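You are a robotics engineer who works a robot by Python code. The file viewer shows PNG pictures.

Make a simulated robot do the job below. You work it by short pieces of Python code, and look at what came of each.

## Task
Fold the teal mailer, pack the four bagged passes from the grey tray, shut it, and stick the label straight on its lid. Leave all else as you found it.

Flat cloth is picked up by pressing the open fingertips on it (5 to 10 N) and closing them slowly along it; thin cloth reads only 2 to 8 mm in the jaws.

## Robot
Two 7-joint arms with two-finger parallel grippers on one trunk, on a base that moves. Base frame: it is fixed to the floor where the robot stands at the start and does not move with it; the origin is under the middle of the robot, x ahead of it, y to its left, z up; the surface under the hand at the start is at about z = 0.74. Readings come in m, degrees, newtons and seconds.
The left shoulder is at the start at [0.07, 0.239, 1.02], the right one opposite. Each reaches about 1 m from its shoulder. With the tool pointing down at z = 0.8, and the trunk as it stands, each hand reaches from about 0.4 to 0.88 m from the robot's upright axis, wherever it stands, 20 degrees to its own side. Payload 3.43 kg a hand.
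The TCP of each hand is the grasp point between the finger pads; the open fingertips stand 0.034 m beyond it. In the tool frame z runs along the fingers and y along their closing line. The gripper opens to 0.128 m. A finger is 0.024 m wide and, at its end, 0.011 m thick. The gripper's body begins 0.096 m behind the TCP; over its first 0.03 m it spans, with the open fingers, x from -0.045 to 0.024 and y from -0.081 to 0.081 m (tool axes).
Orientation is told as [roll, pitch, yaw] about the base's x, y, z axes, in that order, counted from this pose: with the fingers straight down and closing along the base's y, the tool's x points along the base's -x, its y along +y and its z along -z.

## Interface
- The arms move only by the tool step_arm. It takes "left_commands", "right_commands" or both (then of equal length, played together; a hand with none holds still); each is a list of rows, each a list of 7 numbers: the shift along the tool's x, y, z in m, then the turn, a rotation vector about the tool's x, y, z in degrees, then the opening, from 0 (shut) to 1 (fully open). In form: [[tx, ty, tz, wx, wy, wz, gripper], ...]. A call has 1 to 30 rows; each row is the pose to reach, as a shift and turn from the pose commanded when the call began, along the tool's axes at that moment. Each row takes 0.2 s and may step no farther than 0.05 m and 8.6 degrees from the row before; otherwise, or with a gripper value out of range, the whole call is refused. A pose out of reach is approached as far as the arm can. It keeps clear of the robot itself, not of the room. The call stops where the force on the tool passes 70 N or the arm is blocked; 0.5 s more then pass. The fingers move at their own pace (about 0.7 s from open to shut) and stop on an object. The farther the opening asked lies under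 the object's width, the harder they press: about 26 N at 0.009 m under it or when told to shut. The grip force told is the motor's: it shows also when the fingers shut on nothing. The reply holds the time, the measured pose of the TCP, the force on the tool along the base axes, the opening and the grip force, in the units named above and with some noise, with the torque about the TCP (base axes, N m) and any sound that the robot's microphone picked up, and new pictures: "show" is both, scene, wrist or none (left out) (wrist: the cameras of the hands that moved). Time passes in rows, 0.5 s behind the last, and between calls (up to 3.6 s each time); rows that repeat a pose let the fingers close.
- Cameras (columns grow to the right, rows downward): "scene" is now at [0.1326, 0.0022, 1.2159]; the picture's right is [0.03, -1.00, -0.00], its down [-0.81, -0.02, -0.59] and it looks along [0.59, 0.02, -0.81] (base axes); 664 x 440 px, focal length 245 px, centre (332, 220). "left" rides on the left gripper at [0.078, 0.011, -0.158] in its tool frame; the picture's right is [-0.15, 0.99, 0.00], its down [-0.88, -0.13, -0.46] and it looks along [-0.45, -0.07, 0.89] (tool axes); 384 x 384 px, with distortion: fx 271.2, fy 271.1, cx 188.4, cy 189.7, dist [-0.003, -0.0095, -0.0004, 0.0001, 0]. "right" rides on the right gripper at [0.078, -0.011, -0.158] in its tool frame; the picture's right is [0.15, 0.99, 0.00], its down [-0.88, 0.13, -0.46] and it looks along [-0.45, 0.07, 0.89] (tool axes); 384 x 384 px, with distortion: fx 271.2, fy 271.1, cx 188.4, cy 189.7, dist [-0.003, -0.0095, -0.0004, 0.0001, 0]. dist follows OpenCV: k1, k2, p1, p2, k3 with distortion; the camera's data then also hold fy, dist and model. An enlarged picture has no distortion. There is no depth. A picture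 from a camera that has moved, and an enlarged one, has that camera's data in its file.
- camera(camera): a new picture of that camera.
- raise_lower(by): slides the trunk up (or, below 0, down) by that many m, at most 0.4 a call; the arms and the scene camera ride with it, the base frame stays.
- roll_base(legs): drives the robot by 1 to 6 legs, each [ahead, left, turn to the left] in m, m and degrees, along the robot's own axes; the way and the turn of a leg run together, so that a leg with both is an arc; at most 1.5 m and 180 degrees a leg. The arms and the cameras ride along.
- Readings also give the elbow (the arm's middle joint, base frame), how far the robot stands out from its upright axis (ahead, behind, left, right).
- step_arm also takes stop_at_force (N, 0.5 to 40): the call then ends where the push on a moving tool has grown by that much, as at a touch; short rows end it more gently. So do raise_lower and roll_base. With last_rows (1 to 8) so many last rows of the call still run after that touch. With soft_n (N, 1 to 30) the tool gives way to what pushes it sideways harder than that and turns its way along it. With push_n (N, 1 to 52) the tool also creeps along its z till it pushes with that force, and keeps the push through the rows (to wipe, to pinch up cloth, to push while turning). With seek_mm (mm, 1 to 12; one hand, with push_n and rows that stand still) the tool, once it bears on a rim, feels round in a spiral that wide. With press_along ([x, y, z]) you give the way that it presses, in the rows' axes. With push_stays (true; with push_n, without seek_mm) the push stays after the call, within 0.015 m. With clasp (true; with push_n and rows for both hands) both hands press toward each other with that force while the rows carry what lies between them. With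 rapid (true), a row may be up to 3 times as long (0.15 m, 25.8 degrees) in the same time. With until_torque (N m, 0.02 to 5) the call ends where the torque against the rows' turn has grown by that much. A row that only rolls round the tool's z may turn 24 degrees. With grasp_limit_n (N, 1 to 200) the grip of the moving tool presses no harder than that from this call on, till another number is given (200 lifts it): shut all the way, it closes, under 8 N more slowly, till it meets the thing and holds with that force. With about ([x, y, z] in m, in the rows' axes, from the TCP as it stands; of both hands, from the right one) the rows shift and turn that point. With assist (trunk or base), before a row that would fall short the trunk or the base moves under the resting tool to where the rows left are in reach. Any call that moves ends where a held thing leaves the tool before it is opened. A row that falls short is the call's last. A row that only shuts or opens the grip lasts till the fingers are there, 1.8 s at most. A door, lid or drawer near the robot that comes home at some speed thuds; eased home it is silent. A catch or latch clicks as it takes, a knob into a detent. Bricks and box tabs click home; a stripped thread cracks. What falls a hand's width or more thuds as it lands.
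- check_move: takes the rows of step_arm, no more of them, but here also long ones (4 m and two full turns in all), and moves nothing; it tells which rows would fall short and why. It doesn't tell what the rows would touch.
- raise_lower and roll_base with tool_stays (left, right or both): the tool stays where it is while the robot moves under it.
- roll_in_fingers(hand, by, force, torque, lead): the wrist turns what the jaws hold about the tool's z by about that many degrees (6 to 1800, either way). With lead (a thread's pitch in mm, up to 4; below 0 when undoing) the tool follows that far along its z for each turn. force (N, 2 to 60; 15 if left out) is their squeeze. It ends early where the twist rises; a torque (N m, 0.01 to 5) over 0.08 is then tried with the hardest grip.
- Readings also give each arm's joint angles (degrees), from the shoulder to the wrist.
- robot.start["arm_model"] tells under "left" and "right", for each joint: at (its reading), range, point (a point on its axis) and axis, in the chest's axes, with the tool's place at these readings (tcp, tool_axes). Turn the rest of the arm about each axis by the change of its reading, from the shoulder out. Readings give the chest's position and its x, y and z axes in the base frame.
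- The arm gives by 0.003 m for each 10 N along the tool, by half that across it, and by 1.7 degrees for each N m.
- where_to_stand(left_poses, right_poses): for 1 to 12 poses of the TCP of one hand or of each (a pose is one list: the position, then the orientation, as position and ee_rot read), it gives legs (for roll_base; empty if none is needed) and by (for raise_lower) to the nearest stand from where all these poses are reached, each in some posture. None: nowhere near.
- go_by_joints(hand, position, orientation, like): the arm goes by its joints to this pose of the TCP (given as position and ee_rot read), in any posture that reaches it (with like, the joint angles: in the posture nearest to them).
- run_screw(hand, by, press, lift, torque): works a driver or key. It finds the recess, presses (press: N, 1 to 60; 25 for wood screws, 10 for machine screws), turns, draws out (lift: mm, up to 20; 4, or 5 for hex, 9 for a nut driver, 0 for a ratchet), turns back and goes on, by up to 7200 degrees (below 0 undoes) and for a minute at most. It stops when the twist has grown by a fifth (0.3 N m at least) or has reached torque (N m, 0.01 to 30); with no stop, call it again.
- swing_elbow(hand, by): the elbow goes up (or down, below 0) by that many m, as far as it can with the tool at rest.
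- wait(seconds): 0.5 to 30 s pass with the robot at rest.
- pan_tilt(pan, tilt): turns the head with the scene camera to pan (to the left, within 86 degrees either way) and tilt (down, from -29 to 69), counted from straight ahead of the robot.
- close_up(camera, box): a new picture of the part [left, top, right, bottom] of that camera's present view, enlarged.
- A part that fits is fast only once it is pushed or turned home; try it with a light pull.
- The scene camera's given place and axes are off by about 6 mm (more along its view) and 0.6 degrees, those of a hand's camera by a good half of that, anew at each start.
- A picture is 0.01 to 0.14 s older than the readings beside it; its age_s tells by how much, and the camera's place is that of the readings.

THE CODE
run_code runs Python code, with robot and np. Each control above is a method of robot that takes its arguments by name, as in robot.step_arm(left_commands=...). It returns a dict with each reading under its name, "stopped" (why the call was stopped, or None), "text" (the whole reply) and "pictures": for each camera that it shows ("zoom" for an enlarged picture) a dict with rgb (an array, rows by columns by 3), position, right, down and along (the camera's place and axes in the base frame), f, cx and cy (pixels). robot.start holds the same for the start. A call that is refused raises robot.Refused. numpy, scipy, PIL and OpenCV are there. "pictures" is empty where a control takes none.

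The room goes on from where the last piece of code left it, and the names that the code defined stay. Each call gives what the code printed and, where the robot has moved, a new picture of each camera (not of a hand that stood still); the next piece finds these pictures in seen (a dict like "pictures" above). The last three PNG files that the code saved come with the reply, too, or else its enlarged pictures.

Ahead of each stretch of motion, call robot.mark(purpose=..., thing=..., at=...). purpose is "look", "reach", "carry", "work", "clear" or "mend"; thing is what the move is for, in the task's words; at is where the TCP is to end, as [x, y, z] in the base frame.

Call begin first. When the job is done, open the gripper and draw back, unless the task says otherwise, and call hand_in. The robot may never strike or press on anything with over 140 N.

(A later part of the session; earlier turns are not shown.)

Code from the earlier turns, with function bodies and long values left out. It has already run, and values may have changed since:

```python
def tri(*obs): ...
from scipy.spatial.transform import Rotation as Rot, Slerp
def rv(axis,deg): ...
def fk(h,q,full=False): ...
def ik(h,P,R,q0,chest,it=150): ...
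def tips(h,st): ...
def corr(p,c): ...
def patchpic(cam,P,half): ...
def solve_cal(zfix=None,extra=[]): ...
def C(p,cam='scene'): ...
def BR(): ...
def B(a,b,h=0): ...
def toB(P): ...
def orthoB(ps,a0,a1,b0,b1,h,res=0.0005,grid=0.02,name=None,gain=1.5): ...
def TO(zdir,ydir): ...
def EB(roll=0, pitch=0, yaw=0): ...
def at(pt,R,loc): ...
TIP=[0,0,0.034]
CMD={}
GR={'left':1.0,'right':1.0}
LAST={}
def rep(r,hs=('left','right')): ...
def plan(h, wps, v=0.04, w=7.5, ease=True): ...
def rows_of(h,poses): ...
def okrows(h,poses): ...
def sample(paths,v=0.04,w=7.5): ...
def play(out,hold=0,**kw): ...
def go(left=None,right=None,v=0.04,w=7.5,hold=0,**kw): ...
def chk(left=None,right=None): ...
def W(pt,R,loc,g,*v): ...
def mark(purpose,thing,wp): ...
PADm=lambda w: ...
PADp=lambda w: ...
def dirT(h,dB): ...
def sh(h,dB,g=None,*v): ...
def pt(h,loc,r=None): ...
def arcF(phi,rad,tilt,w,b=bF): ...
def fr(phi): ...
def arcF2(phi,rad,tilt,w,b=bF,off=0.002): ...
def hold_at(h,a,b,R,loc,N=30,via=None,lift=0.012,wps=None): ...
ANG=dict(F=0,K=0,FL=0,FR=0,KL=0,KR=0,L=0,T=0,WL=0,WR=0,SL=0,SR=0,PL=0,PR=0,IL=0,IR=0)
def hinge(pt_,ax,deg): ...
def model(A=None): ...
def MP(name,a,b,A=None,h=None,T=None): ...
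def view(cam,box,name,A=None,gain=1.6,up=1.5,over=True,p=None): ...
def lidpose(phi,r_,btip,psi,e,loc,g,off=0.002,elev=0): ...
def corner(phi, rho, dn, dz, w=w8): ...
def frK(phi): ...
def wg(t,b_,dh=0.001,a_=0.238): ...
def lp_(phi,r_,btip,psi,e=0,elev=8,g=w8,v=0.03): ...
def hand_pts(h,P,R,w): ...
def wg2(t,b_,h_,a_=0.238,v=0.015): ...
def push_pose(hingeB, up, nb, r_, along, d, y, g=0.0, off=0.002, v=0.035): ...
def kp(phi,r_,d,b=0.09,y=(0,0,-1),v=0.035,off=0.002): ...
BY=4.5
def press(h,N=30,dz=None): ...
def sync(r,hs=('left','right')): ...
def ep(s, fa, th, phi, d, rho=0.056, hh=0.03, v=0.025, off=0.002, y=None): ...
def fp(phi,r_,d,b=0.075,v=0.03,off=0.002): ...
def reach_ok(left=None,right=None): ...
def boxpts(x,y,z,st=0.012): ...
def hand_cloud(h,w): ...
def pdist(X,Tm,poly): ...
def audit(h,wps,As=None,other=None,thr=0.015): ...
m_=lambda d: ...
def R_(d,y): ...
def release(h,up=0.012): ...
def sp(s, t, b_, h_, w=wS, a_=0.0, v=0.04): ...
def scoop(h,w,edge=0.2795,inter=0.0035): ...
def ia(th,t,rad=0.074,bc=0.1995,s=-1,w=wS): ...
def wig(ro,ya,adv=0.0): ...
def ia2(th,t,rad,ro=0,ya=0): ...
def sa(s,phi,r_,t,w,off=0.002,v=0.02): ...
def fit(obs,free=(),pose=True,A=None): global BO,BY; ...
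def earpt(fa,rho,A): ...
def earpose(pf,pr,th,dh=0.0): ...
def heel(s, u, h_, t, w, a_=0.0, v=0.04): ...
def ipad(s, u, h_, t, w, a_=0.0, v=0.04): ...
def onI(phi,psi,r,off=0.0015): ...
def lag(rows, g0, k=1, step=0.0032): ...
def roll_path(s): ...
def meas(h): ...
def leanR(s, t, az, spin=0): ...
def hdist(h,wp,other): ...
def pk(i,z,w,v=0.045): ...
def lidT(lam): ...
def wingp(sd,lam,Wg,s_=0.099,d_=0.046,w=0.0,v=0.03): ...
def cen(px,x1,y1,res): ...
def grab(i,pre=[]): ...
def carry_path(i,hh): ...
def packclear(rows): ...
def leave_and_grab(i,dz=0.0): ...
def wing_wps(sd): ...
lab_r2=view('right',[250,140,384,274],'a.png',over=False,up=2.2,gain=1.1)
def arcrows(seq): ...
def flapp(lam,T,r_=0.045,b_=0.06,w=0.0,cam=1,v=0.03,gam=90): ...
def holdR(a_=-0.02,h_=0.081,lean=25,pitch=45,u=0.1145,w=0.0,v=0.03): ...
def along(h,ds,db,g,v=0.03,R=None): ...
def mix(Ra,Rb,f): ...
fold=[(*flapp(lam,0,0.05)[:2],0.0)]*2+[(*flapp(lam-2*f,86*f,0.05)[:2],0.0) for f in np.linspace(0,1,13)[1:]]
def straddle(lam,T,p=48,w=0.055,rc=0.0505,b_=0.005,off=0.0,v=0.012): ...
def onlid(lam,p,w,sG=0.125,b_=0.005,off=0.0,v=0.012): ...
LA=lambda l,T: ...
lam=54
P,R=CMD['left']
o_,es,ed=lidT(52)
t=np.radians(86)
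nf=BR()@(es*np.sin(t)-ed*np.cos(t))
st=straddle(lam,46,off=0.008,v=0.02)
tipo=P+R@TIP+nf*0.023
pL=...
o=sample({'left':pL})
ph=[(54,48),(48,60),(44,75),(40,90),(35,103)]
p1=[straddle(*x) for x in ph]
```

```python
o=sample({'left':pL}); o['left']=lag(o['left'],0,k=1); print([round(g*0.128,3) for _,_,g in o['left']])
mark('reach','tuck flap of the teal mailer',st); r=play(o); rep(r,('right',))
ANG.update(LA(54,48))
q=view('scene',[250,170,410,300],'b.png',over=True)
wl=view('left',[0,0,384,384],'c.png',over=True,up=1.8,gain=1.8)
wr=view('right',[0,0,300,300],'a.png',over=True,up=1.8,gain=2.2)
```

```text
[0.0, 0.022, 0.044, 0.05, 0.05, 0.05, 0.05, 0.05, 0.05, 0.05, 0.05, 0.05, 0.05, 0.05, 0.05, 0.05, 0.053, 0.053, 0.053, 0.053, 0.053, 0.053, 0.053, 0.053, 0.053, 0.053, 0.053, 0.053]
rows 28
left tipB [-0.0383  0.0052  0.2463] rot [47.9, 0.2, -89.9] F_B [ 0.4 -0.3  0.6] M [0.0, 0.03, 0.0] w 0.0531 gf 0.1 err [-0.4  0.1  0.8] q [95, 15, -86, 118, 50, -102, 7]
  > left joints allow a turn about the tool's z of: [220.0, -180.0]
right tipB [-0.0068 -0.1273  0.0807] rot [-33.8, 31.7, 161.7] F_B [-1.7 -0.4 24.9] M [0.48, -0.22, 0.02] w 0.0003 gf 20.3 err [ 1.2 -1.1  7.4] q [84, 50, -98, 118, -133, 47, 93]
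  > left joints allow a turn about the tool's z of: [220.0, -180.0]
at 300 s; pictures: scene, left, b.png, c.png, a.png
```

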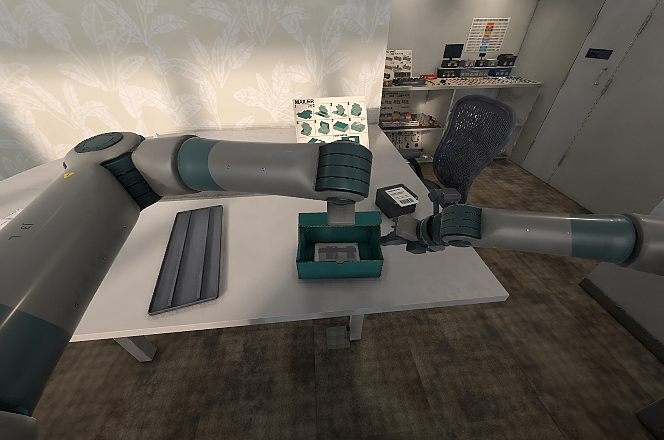

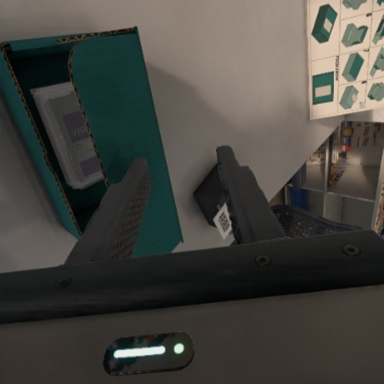

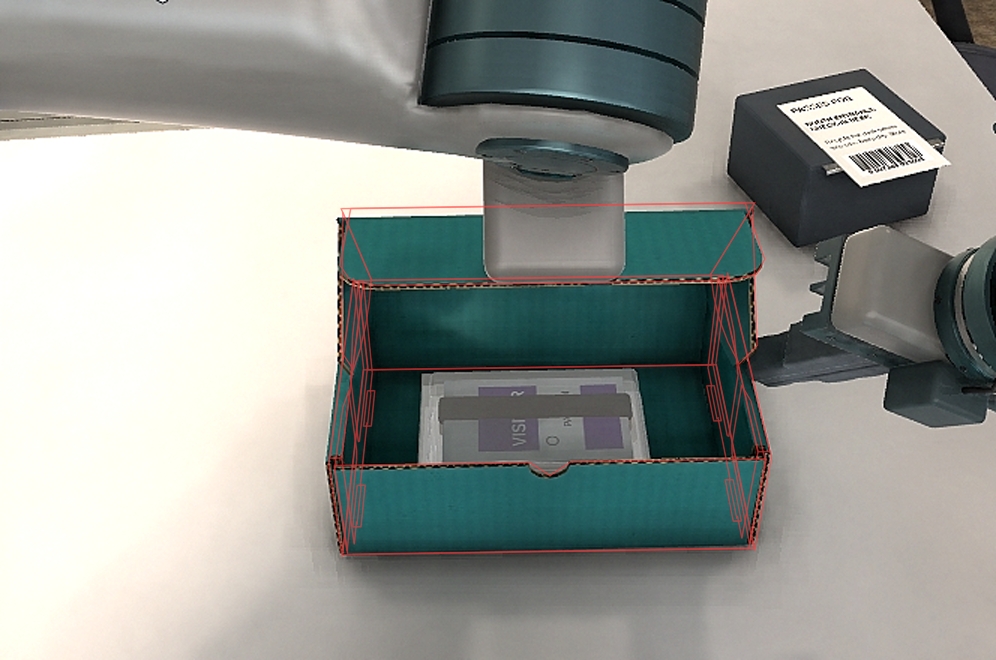

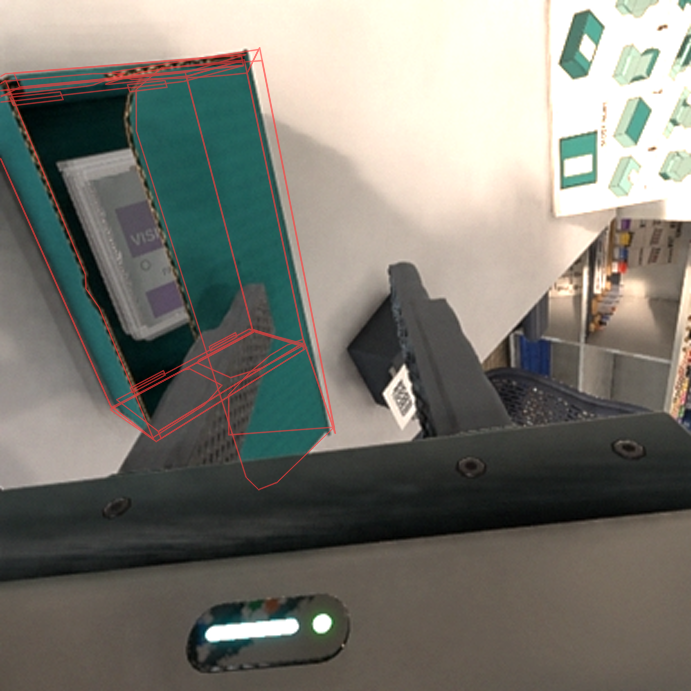

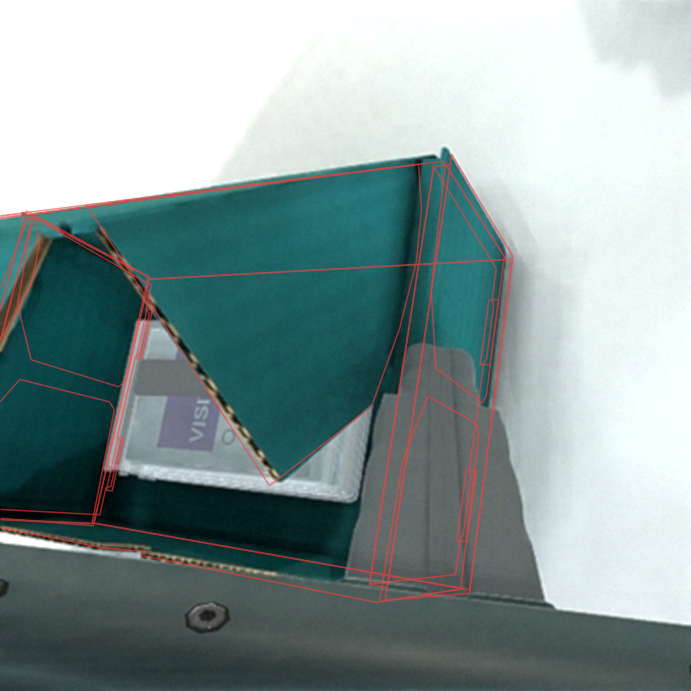

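```python
wS_=GR['left']*0.128
ph=[(52,46),(47.5,60),(44,75),(40,90),(35,104)]; p1=[straddle(*x,w=wS_,v=0.011) for x in ph]
mark('work','tuck flap of the teal mailer',p1[-1]); r=go(left=p1); rep(r,('right',))
ANG.update(LA(35,104))
q=view('scene',[270,200,410,300],'b.png',over=True)
wl=view('left',[0,0,300,300],'c.png',over=True,up=2,gain=2)
wr=view('right',[0,0,300,300],'a.png',over=True,up=1.8,gain=2.2)
```

```text
rows 10
left tipB [-0.0501  0.0049  0.1454] rot [47.7, -0.1, -90.1] F_B [-4.3 -1.3  3.3] M [-0.01, 0.12, 0.02] w 0.0531 gf 0.0 err [-3.8  0.   2.6] q [87, 15, -94, 120, 39, -100, 12]
  > left joints allow a turn about the tool's z of: [230.0, -190.0]
right tipB [-0.0068 -0.1274  0.0807] rot [-33.8, 31.7, 161.7] F_B [-1.1  0.3 21.8] M [0.53, -0.24, 0.02] w 0.0003 gf 20.4 err [ 1.2 -1.2  7.4] q [84, 50, -98, 118, -133, 47, 93]
  > left joints allow a turn about the tool's z of: [230.0, -190.0]
at 302 s; pictures: scene, left, b.png, c.png, a.png
```

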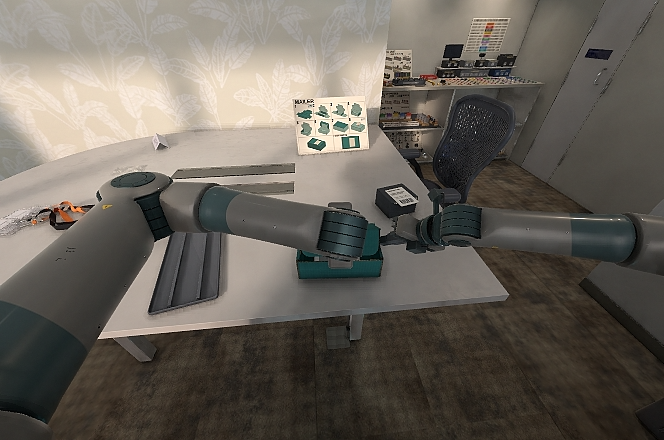

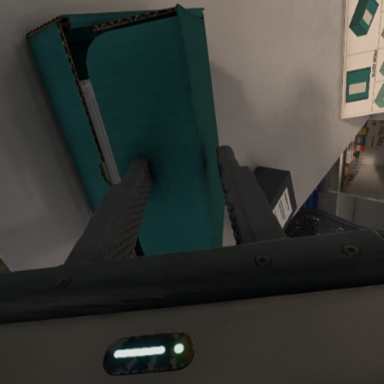

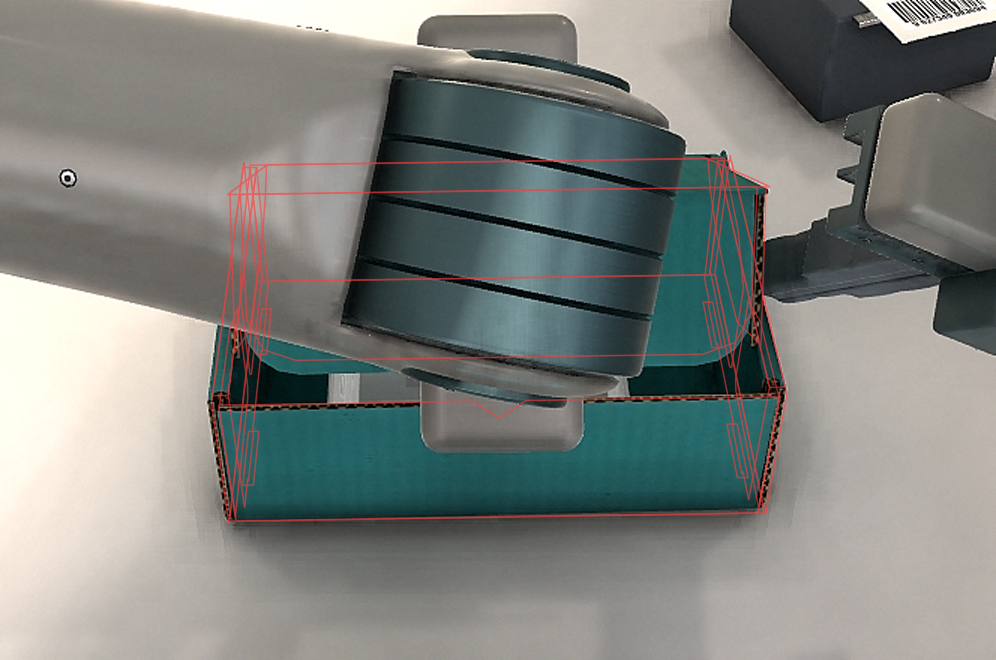

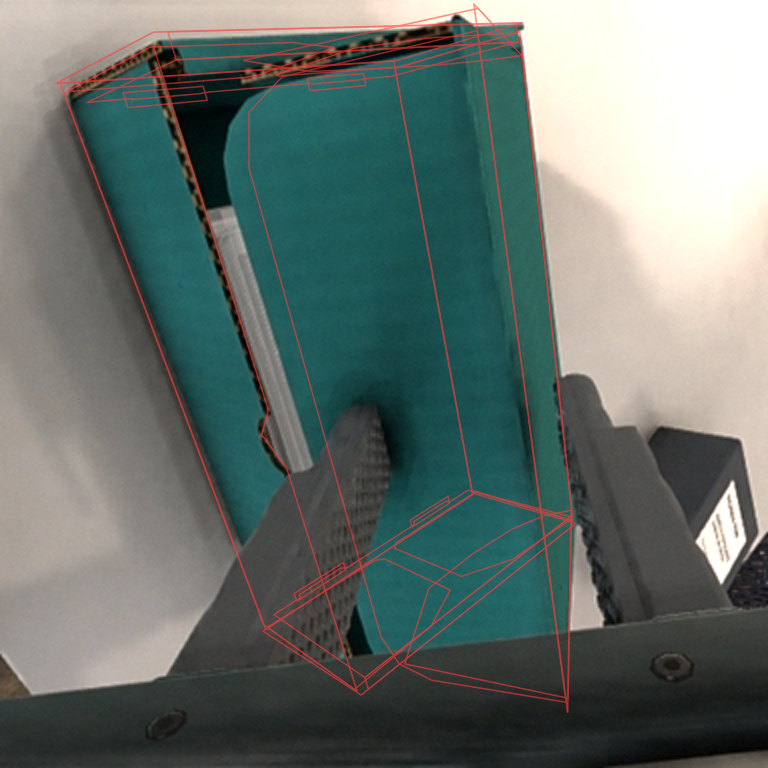

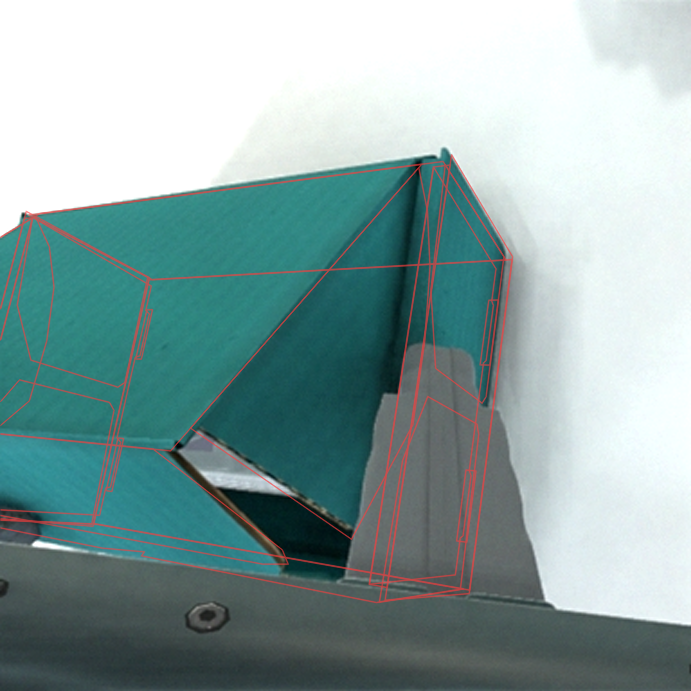

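```python
obs=[(q,'T',.376,.083,292,374),(q,'T',.376,-.083,706,367),(q,'L',.304,-.107,766,190),(q,'K',.155,-.1155,720,156),(q,'F',-.155,.1155,218,408),(q,'F',-.155,-.1155,776,398),(q,'base',-.0765,.1185,229,520),(q,'base',-.0765,-.1185,763,511),
(wl,'L',.304,.107,459,20),(wl,'T',.376,.083,227,165),(wl,'F',-.155,.1155,160,48),(wl,'SL',.078,.197,521,26),(wr,'L',.304,-.107,180,443),(wr,'K',.155,-.1155,436,158)]
fit(obs,free=['F','K','L','T']); lam=180-ANG['K']-ANG['L']; print('lam',lam)
o_,es,ed=lidT(lam); print('hinge',o_,'crease',toB(MP('T',.304,0)),'tip',toB(MP('T',.376,0)),'wall top',toB(MP('F',-.155,0)))
Fp=pt('left',[0,-wS_/2,0.034]); Gp=pt('left',[0,wS_/2,0.034]); print('F',Fp,'G',Gp)
for X in(Fp,Gp): print('s,d',(X-o_)@es,(X-o_)@ed)
```

```text
BO [ 0.4947 -0.0201  0.7398] BY 0.41 {'F': 88.5, 'K': 89.1, 'L': 57.3, 'T': 96.6} res [  3.2  -0.9  -0.8  -1.8   2.5   1.2   2.1  -1.9   1.1  -4.    3.6  -4.8
   0.7   1.2   1.4  -0.4   3.9 -12.6  -0.3   7.5  -4.3  -1.8   1.1  -5.2
   3.    6.    6.5  -4.3]
lam 33.52165178277059
hinge [0.0776687 0.        0.0794913] crease [-4.65492026e-02  1.37148302e-18  1.61776858e-01] tip [-7.91820376e-02  7.95540829e-19  9.75966577e-02] wall top [-7.85756089e-02  6.11465388e-19  7.94725547e-02]
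F [-0.06860129  0.00503607  0.12570694] G [-0.03273138  0.00478681  0.16512828]
s,d 0.14746463802611873 0.04224897705738322
s,d 0.13933122673906856 -0.010424920538119645
at 302 s; pictures: none, as the robot has not moved
```

```python
P,R=CMD['left']; Fc=P+R@np.array([0,-wS_/2,0.034])
def Fto(da,dh,w,v=0.008): return W(Fc+BR()@np.array([da,0,dh]),R,[0,-w/2,0.034],w,v)
p2=[Fto(0.006,-0.0065,wS_),Fto(0.004,-0.0194,0.047),Fto(0.0005,-0.031,0.047)]
o=sample({'left':p2}); o['left']=lag(o['left'],GR['left'],k=0,step=0.003); print([round(g*0.128,4) for _,_,g in o['left']])
mark('work','tuck flap of the teal mailer',p2[-1]); r=play(o); rep(r,('right',))
ANG.update(LA(22.5,101))
q=view('scene',[270,200,410,300],'b.png',over=True)
wl=view('left',[0,0,300,300],'c.png',over=False,up=2,gain=2)
wr=view('right',[0,0,300,300],'a.png',over=True,up=1.8,gain=2.2)
```

```text
[0.0533, 0.0533, 0.048, 0.048, 0.048]
rows 5
left tipB [-0.0521  0.0047  0.1109] rot [48.2, -0.1, -90.0] F_B [-4.3 -0.6  3.3] M [-0.04, -0.07, 0.06] w 0.0493 gf 3.4 err [-3.8 -0.2  1.2] q [84, 15, -97, 120, 34, -99, 14]
  > left joints allow a turn about the tool's z of: [230.0, -230.0]
right tipB [-0.008  -0.1277  0.0806] rot [-33.7, 31.7, 161.7] F_B [-0.5  0.7 23.1] M [0.55, -0.25, 0.04] w 0.0003 gf 20.3 err [ 1.3 -1.2  7.4] q [84, 50, -98, 118, -134, 47, 93]
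  > left joints allow a turn about the tool's z of: [230.0, -230.0]
at 304 s; pictures: scene, left, b.png, c.png, a.png
```

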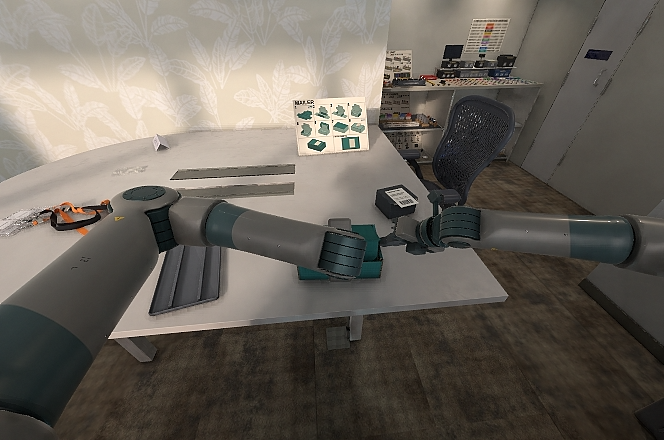

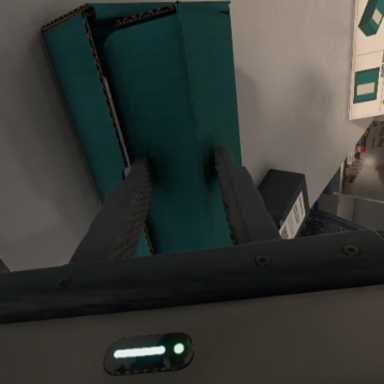

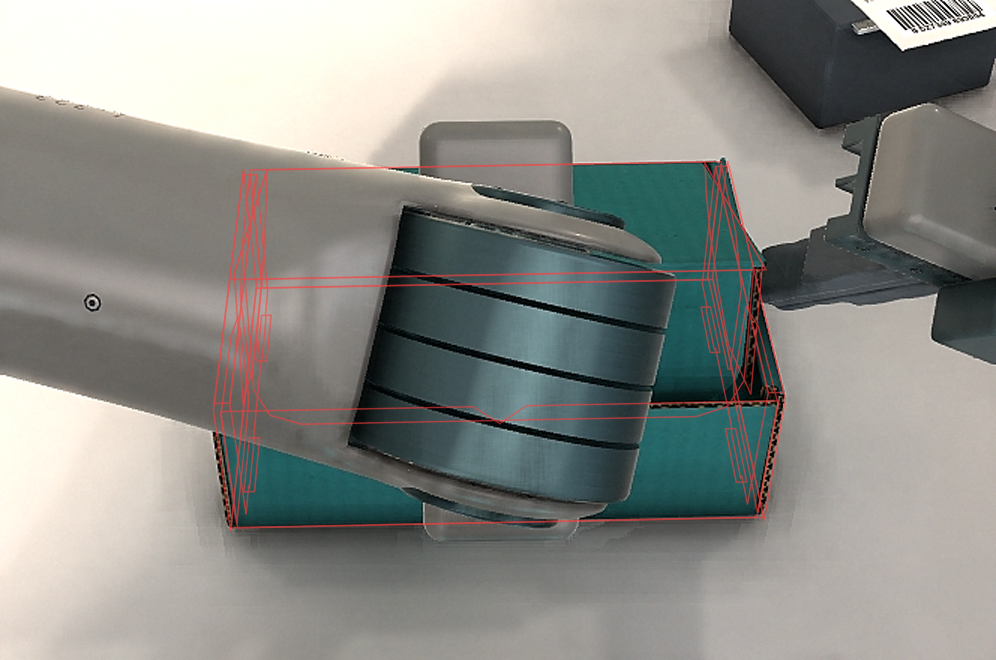

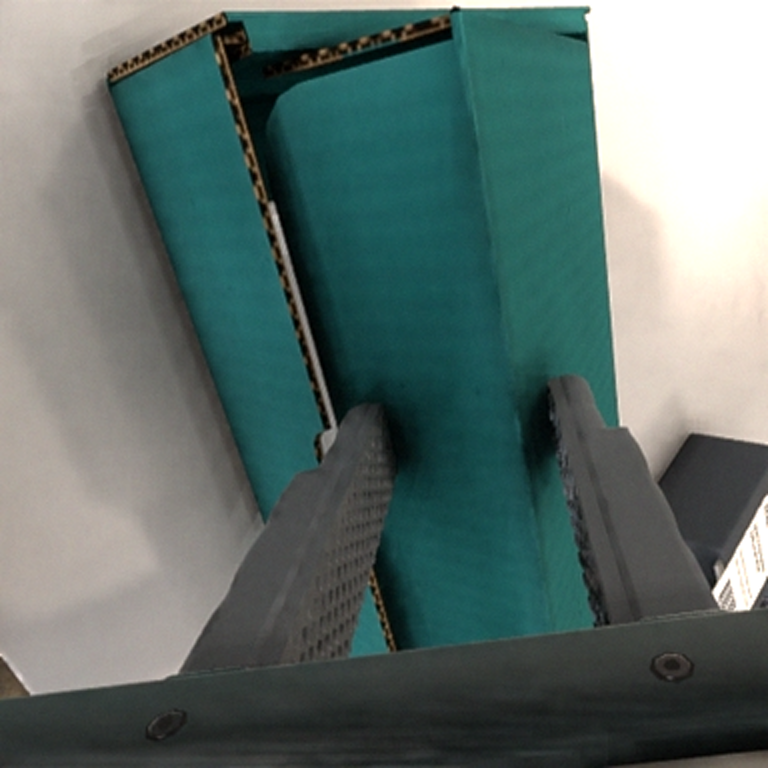

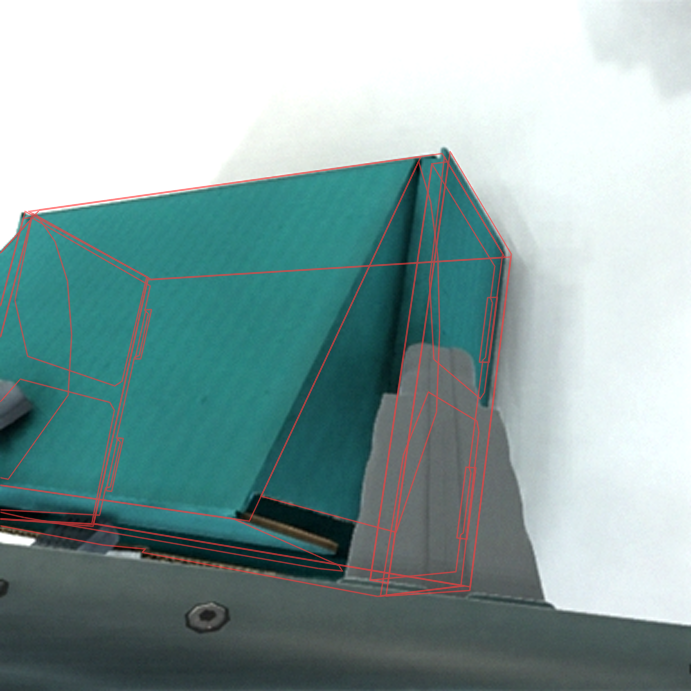

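```python
w_=GR['left']*0.128
Gm=pt('left',[0,0.0493/2,0.034]); Gc=toB(CMD['left'][0]+CMD['left'][1]@np.array([0,w_/2,0.034])); print(Gm,Gc)
def G_(l,p,da=0.002,dh=-0.001):
    wp=onlid(l,p,w_,sG=0.124); return (wp[0]+BR()@np.array([da,0,dh]),*wp[1:3],0.008)
ph=[(20.5,39),(16,27),(9,20),(0,20),(-2.5,20)]; p3=[G_(*x) for x in ph]
o=sample({'left':p3})
for P,R,g in o['left']: print([toB(P+R@np.array([0,y,0.034]))[[0,2]].round(4).tolist() for y in(w_/2,-w_/2,-w_/2-0.011)])
mark('work','lid of the teal mailer',p3[-1]); r=play(o,hold=1); rep(r,('right',)); print(pt('left',[0,w_/2,0.034]))
ANG.update(LA(-1,88))
q=view('scene',[270,200,410,300],'b.png',over=False)
wl=view('left',[0,0,300,300],'c.png',over=False,up=2,gain=2)
wr=view('right',[0,0,300,300],'a.png',over=True,up=1.8,gain=2.2)
```

```text
[-0.03563945  0.00458076  0.12931389] [-0.03228002  0.00490026  0.12745537]
[[-0.0353, 0.1247], [-0.0714, 0.093], [-0.0797, 0.0858]]
[[-0.037, 0.1199], [-0.0767, 0.0928], [-0.0858, 0.0866]]
[[-0.0389, 0.1146], [-0.0815, 0.0924], [-0.0912, 0.0873]]
[[-0.0415, 0.1051], [-0.0862, 0.0874], [-0.0964, 0.0834]]
[[-0.0429, 0.0962], [-0.088, 0.0797], [-0.0984, 0.076]]
[[-0.0437, 0.089], [-0.0889, 0.0725], [-0.0992, 0.0688]]
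[[-0.0443, 0.0818], [-0.0894, 0.0654], [-0.0998, 0.0616]]
[[-0.0443, 0.0746], [-0.0894, 0.0582], [-0.0997, 0.0544]]
rows 9
left tipB [-0.0681  0.0046  0.0692] rot [20.4, 0.1, -89.5] F_B [ 0.1 -0.4  4.7] M [0.03, -0.13, 0.03] w 0.049 gf 0.7 err [-1.4 -0.5  2.8] q [83, 15, -88, 106, 63, -92, 0]
  > left joints allow a turn about the tool's z of: [180.0, -190.0]
right tipB [-0.008  -0.1277  0.0805] rot [-33.7, 31.7, 161.7] F_B [-1.3  0.8 24. ] M [0.53, -0.24, 0.05] w 0.0003 gf 20.2 err [ 1.3 -1.2  7.3] q [84, 50, -98, 118, -133, 47, 93]
  > left joints allow a turn about the tool's z of: [180.0, -190.0]
[-0.04555698  0.00459973  0.07760348]
at 306 s; pictures: scene, left, b.png, c.png, a.png
```

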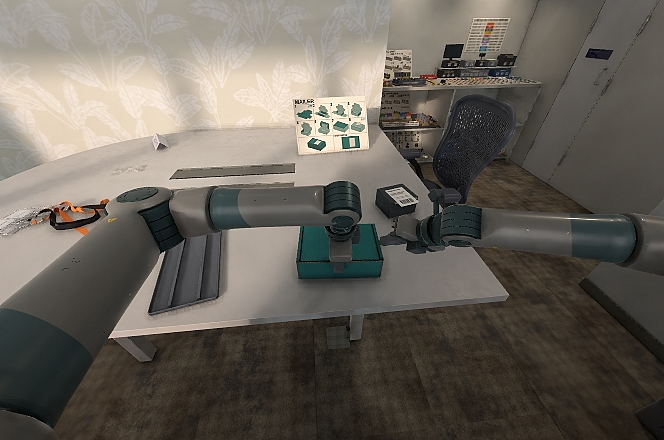

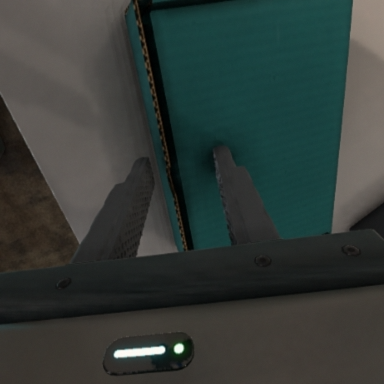

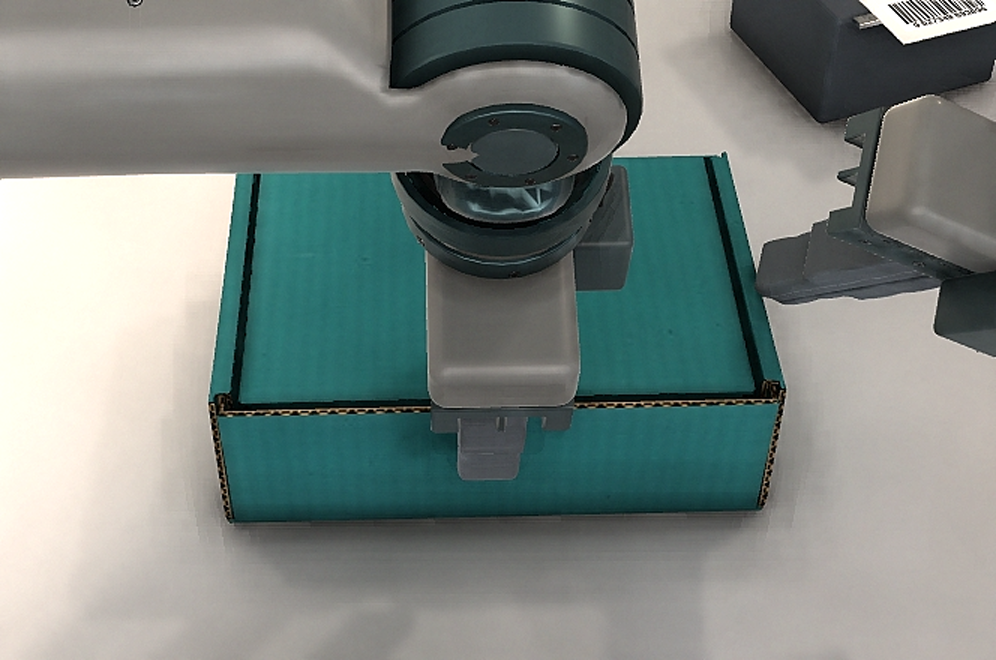

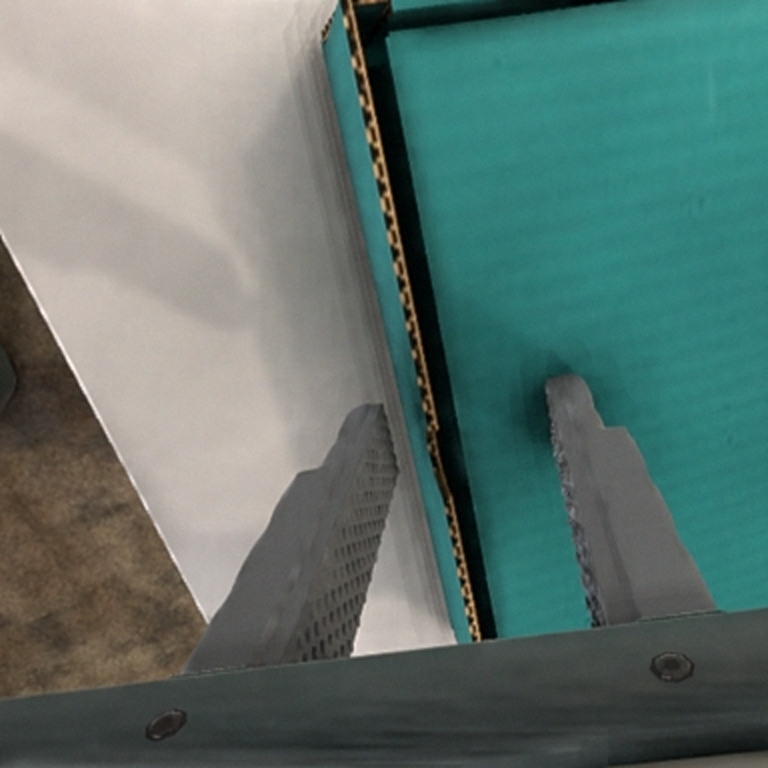

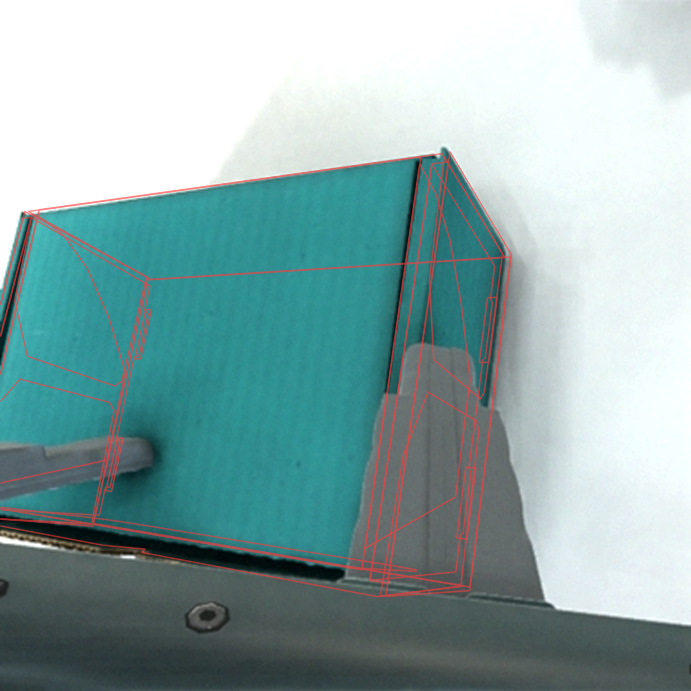

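```python
lab_s2=view('scene',[376,180,424,216],'a.png',over=False,gain=1.0)
```

```text
at 306 s; pictures: a.png
```

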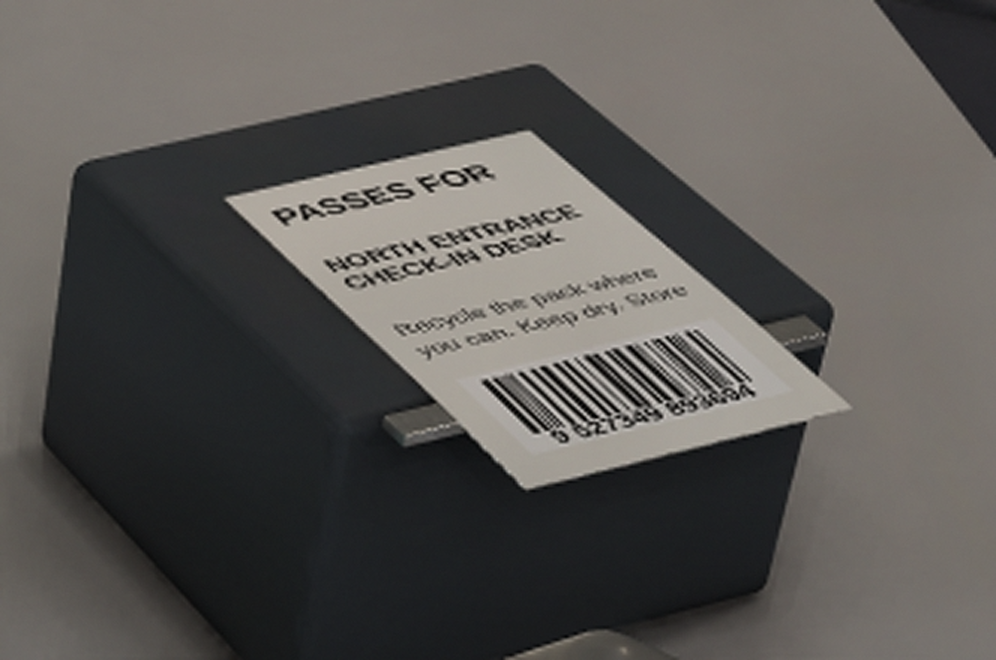

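```python
LC=[]
for n,a,b in[('nl',(527,491),(80,382)),('nr',(851,407),(111,683)),('fr',(530,131),(671,607)),('fl',(224,196),(693,285)),('barL',(404,432),(201,306)),('barR',(826,330),(230,707))]:
    X,e=tri((lab_s2,*a),(lab_r2,*b)); print(n,X.round(4),e); LC.append(X)
LC=np.array(LC); Ln=LC[:2].mean(0); Lf=LC[2:4].mean(0); Ld=(Lf-Ln); Llen=np.linalg.norm(Ld); Ld/=Llen
Lw=(LC[0]-LC[1]+LC[3]-LC[2])/2; print('near',Ln,'len',Llen,'wid',np.linalg.norm(Lw),'head',np.degrees(np.arctan2(Ld[1],Ld[0])),np.degrees(np.arctan2(Lw[1],Lw[0]))-90,'bar',(LC[4:].mean(0)-Ln)@Ld)
def flatR(head,pitch,cam):  # tool pointing along heading, pitched down, jaws closing vertically; cam=+1 camera on the left
    hd=np.radians(head); p=np.radians(pitch); z=np.array([np.cos(hd)*np.cos(p),np.sin(hd)*np.cos(p),-np.sin(p)]); x=cam*np.array([-np.sin(hd),np.cos(hd),0]); return np.array([x,np.cross(z,x),z]).T
LH=np.degrees(np.arctan2(Ld[1],Ld[0]))
for cam in(1,-1):
    print('cam',cam,'turn',np.degrees(Rot.from_matrix(CMD['right'][1].T@flatR(LH,8,cam)).magnitude()))
    audit('right',[W(Ln-0.05*Ld,flatR(LH,8,cam),TIP,0.02),W(Ln+0.016*Ld,flatR(LH,8,cam),TIP,0.02),W(B(-0.04,-0.12,0.14),flatR(8,8,cam),TIP,0.0),W(B(-0.04,0,0.095),flatR(BY,8,cam),TIP,0.0)])
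```

```text
nl [ 0.6705 -0.2477  0.8151] [0.0006, 0.0006]
nr [ 0.6956 -0.3173  0.8166] [0.0006, 0.0006]
fr [ 0.8009 -0.2782  0.8172] [0.0004, 0.0004]
fl [ 0.7738 -0.2074  0.8186] [0.0007, 0.0007]
barL [ 0.6878 -0.2271  0.8172] [0.0004, 0.0004]
barR [ 0.722  -0.3194  0.817 ] [0.0001, 0.0001]
near [ 0.68303841 -0.28252807  0.81584158] len 0.11162683107364672 wid 0.07490454001355168 head 20.8653098872693 20.40273157633017 bar 0.023751170501287007
cam 1 turn 128.86713728647797
[  24   31  -15   90 -127   25 -106] e0.000 elbz 0.78 tip [ 0.14  -0.281  0.075] bodyh 0.029 
[  35   30  -26   78 -125   19 -106] e0.000 elbz 0.82 tip [ 0.201 -0.258  0.076] bodyh 0.030  disp:0
[   4  -23    7  134 -164   59 -123] e0.031 elbz 0.72 tip [-0.04 -0.12  0.14] bodyh 0.094 
[  -7  -23   -1  123 -164   36 -134] e0.142 elbz 0.71 tip [-0.04   0.     0.095] bodyh 0.049  f-F:9 f-L:6 f-T:11
cam -1 turn 66.29866667671872
[  23   23   -4   90 -125   34   61] e0.000 elbz 0.76 tip [ 0.14  -0.281  0.075] bodyh 0.029 
[  32   23  -14   78 -123   27   62] e0.000 elbz 0.79 tip [ 0.201 -0.258  0.076] bodyh 0.030  disp:0
[   4  -23    7  134 -164   59   57] e0.030 elbz 0.72 tip [-0.04 -0.12  0.14] bodyh 0.094 
[  -7  -23   -1  123 -164   36   46] e0.145 elbz 0.71 tip [-0.04   0.     0.095] bodyh 0.049  f-F:9 f-L:6 f-T:11
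at 306 s; pictures: none, as the robot has not moved
```

```python
sync(LAST,('right',))
def label_path(skew,cam=-1,pitch=8):
    Rk=flatR(LH+skew,pitch,cam); Rp=flatR(BY+skew,pitch,cam); g=Ln+0.014*Ld
    return [sh('right',[0,0,0.025],0.0),W(B(0.03,-0.2,0.12),mix(CMD['right'][1],Rk,0.5),TIP,0.02),W(g-0.05*Rk[:,2],Rk,TIP,0.02),W(g,Rk,TIP,0.02),W(g+[0,0,0.03]-0.03*Ld,Rk,TIP,0.0),W(B(0.03,-0.14,0.135),mix(Rk,Rp,0.5),TIP,0.0),W(B(-0.044,0,0.125),Rp,TIP,0.0),W(B(-0.044,0,0.094),Rp,TIP,0.0),W(B(-0.044,0,0.096)-0.05*Rp[:,2],Rp,TIP,0.01)]
for skew in(0,15,30):
    for cam in(-1,1):
        print('skew',skew,'cam',cam,end=': '); reach_ok(right=label_path(skew,cam))
```

```text
skew 0 cam -1: right hand would fall short: row 6, 7, 8, 9 (row 6: the arm would meet the robot's body; short by 0.023 m and 1.0 degrees; another posture of the arm reaches the last pose; with assist the robot looks for a place from which the rows are in reach)
skew 0 cam 1: right hand would fall short: row 6, 7, 8, 9 (row 6: the arm would meet the robot's body; short by 0.023 m and 1.0 degrees; another posture of the arm reaches the last pose; with assist the robot looks for a place from which the rows are in reach)
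skew 15 cam -1: every row is in reach
skew 15 cam 1: every row is in reach
skew 30 cam -1: every row is in reach
skew 30 cam 1: every row is in reach
at 306 s; pictures: scene
```

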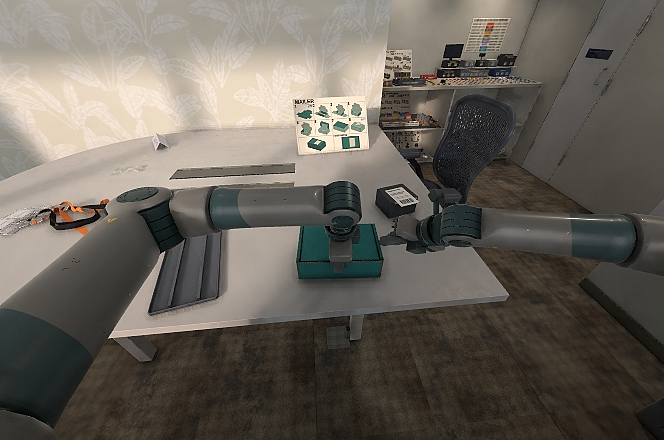

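```python
SK=22
def labR(head,slope,skew=None):
    skew=SK if skew is None else skew; hd=np.radians(head); ax=np.array([-np.sin(hd),np.cos(hd),0])
    return rv(ax,slope)@flatR(head+skew,0,-1)
Rk=labR(LH,8); print(Rk.round(3))
g=np.r_[(Ln+0.0145*Ld)[:2],0.8135]
zt=np.r_[Rk[:2,2],0]; zt/=np.linalg.norm(zt)
pR=[sh('right',[0,-0.002,0.026],0.0,0.015),W(B(0.02,-0.19,0.125),mix(CMD['right'][1],Rk,0.35),TIP,0.012),W(g-0.085*zt+[0,0,0.018],mix(CMD['right'][1],Rk,0.85),TIP,0.024),W(g-0.045*zt,Rk,TIP,0.024,0.025)]
RL=EB(roll=-25,yaw=-90); wl_=GR['left']*0.128
pL=[sh('left',[0,0,0.02],wl_,0.008),sh('left',[0.005,0.02,0.052],wl_,0.025),W(B(0.0,0.11,0.135),mix(CMD['left'][1],RL,0.7),TIP,0.015),W(B(0.02,0.16,0.125),RL,TIP,0.004)]
o=sample({'left':pL,'right':pR}); o={h:lag(v,GR[h],k=0) for h,v in o.items()}; print(len(o['left']))
A=LA(0,88)
audit('right',[(p,r_,g_*0.128) for p,r_,g_ in o['right'][1::2]],A); audit('left',[(p,r_,g_*0.128) for p,r_,g_ in o['left'][1::2]],A)
ok=reach_ok(left=pL,right=pR)
```

```text
[[ 0.677 -0.13   0.725]
 [-0.734 -0.05   0.677]
 [-0.052 -0.99  -0.129]]
13
[  64   49  -69  118 -129   62   78] e0.000 elbz 0.99 tip [-0.008 -0.13   0.097] bodyh 0.137  f-SR:13 f-PR:13
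[  58   52  -60  115 -123   54   75] e0.000 elbz 0.97 tip [ 0.003 -0.157  0.116] bodyh 0.140 
[  52   57  -55  109 -110   39   68] e0.000 elbz 0.97 tip [ 0.027 -0.202  0.125] bodyh 0.127 
[ 53  59 -60  94 -78  27  43] e0.000 elbz 0.98 tip [ 0.071 -0.262  0.116] bodyh 0.100 
[ 47  52 -48  76 -54  33  18] e0.000 elbz 0.93 tip [ 0.121 -0.31   0.099] bodyh 0.068 
[ 45  45 -43  65 -46  37  10] e0.000 elbz 0.90 tip [ 0.155 -0.308  0.083] bodyh 0.041 
[  92   15 -100  104   70  -81    3] e0.000 elbz 1.12 tip [-0.067  0.005  0.073] bodyh 0.173  f-F:11 f-L:1
[  94   15 -100  105   72  -81    3] e0.000 elbz 1.13 tip [-0.067  0.005  0.088] bodyh 0.188  f-F:10
[ 97  17 -99 106  75 -81   1] e0.000 elbz 1.16 tip [-0.062  0.023  0.117] bodyh 0.217 
[ 95  24 -94 103  79 -79  -8] e0.000 elbz 1.14 tip [-0.042  0.054  0.128] bodyh 0.232 
[ 89  30 -86  93  89 -77 -27] e0.000 elbz 1.11 tip [-0.009  0.095  0.134] bodyh 0.243 
[ 85  34 -80  84  97 -79 -41] e0.000 elbz 1.08 tip [0.012 0.138 0.131] bodyh 0.240 
every row is in reach
at 306 s; pictures: scene
```

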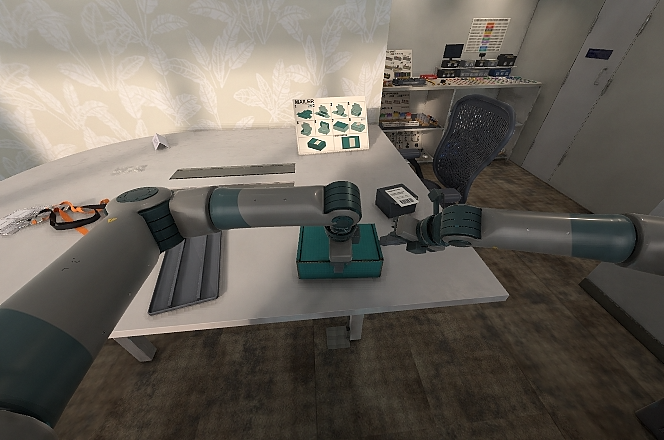

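```python
mark('reach','label',pR[-1]); r=play(o); print(r['right_elbow'])
q=view('scene',[270,190,430,300],'b.png',over=True,gain=1.3)
wr=view('right',[60,0,320,260],'a.png',over=False,up=2.2,gain=1.3)
wl=view('left',[0,0,384,384],'c.png',over=False,up=1.8,gain=1.8)
```

```text
rows 13
left tipB [0.0183 0.159  0.1272] rot [0.0, -24.8, -89.6] F_B [ 0.4 -0.5  0. ] M [0.05, 0.01, -0.03] w 0.0035 gf 0.1 err [-1.7 -1.1  2.3] q [79, 35, -69, 81, 96, -85, -45]
right tipB [ 0.1681 -0.2894  0.0679] rot [-81.5, -3.4, 132.6] F_B [-0.  -0.1 -0.1] M [0.04, 0.01, 0.02] w 0.0239 gf 0.0 err [ 1.3 -0.2 -5.2] q [48, 45, -51, 64, -33, 32, 4]
  > left joints allow a turn about the tool's z of: [120.0, -220.0]
  > right joints allow a turn about the tool's z of: [220.0, -190.0]
[0.1337, -0.5233, 0.9078]
at 310 s; pictures: scene, right, left, b.png, a.png, c.png
```

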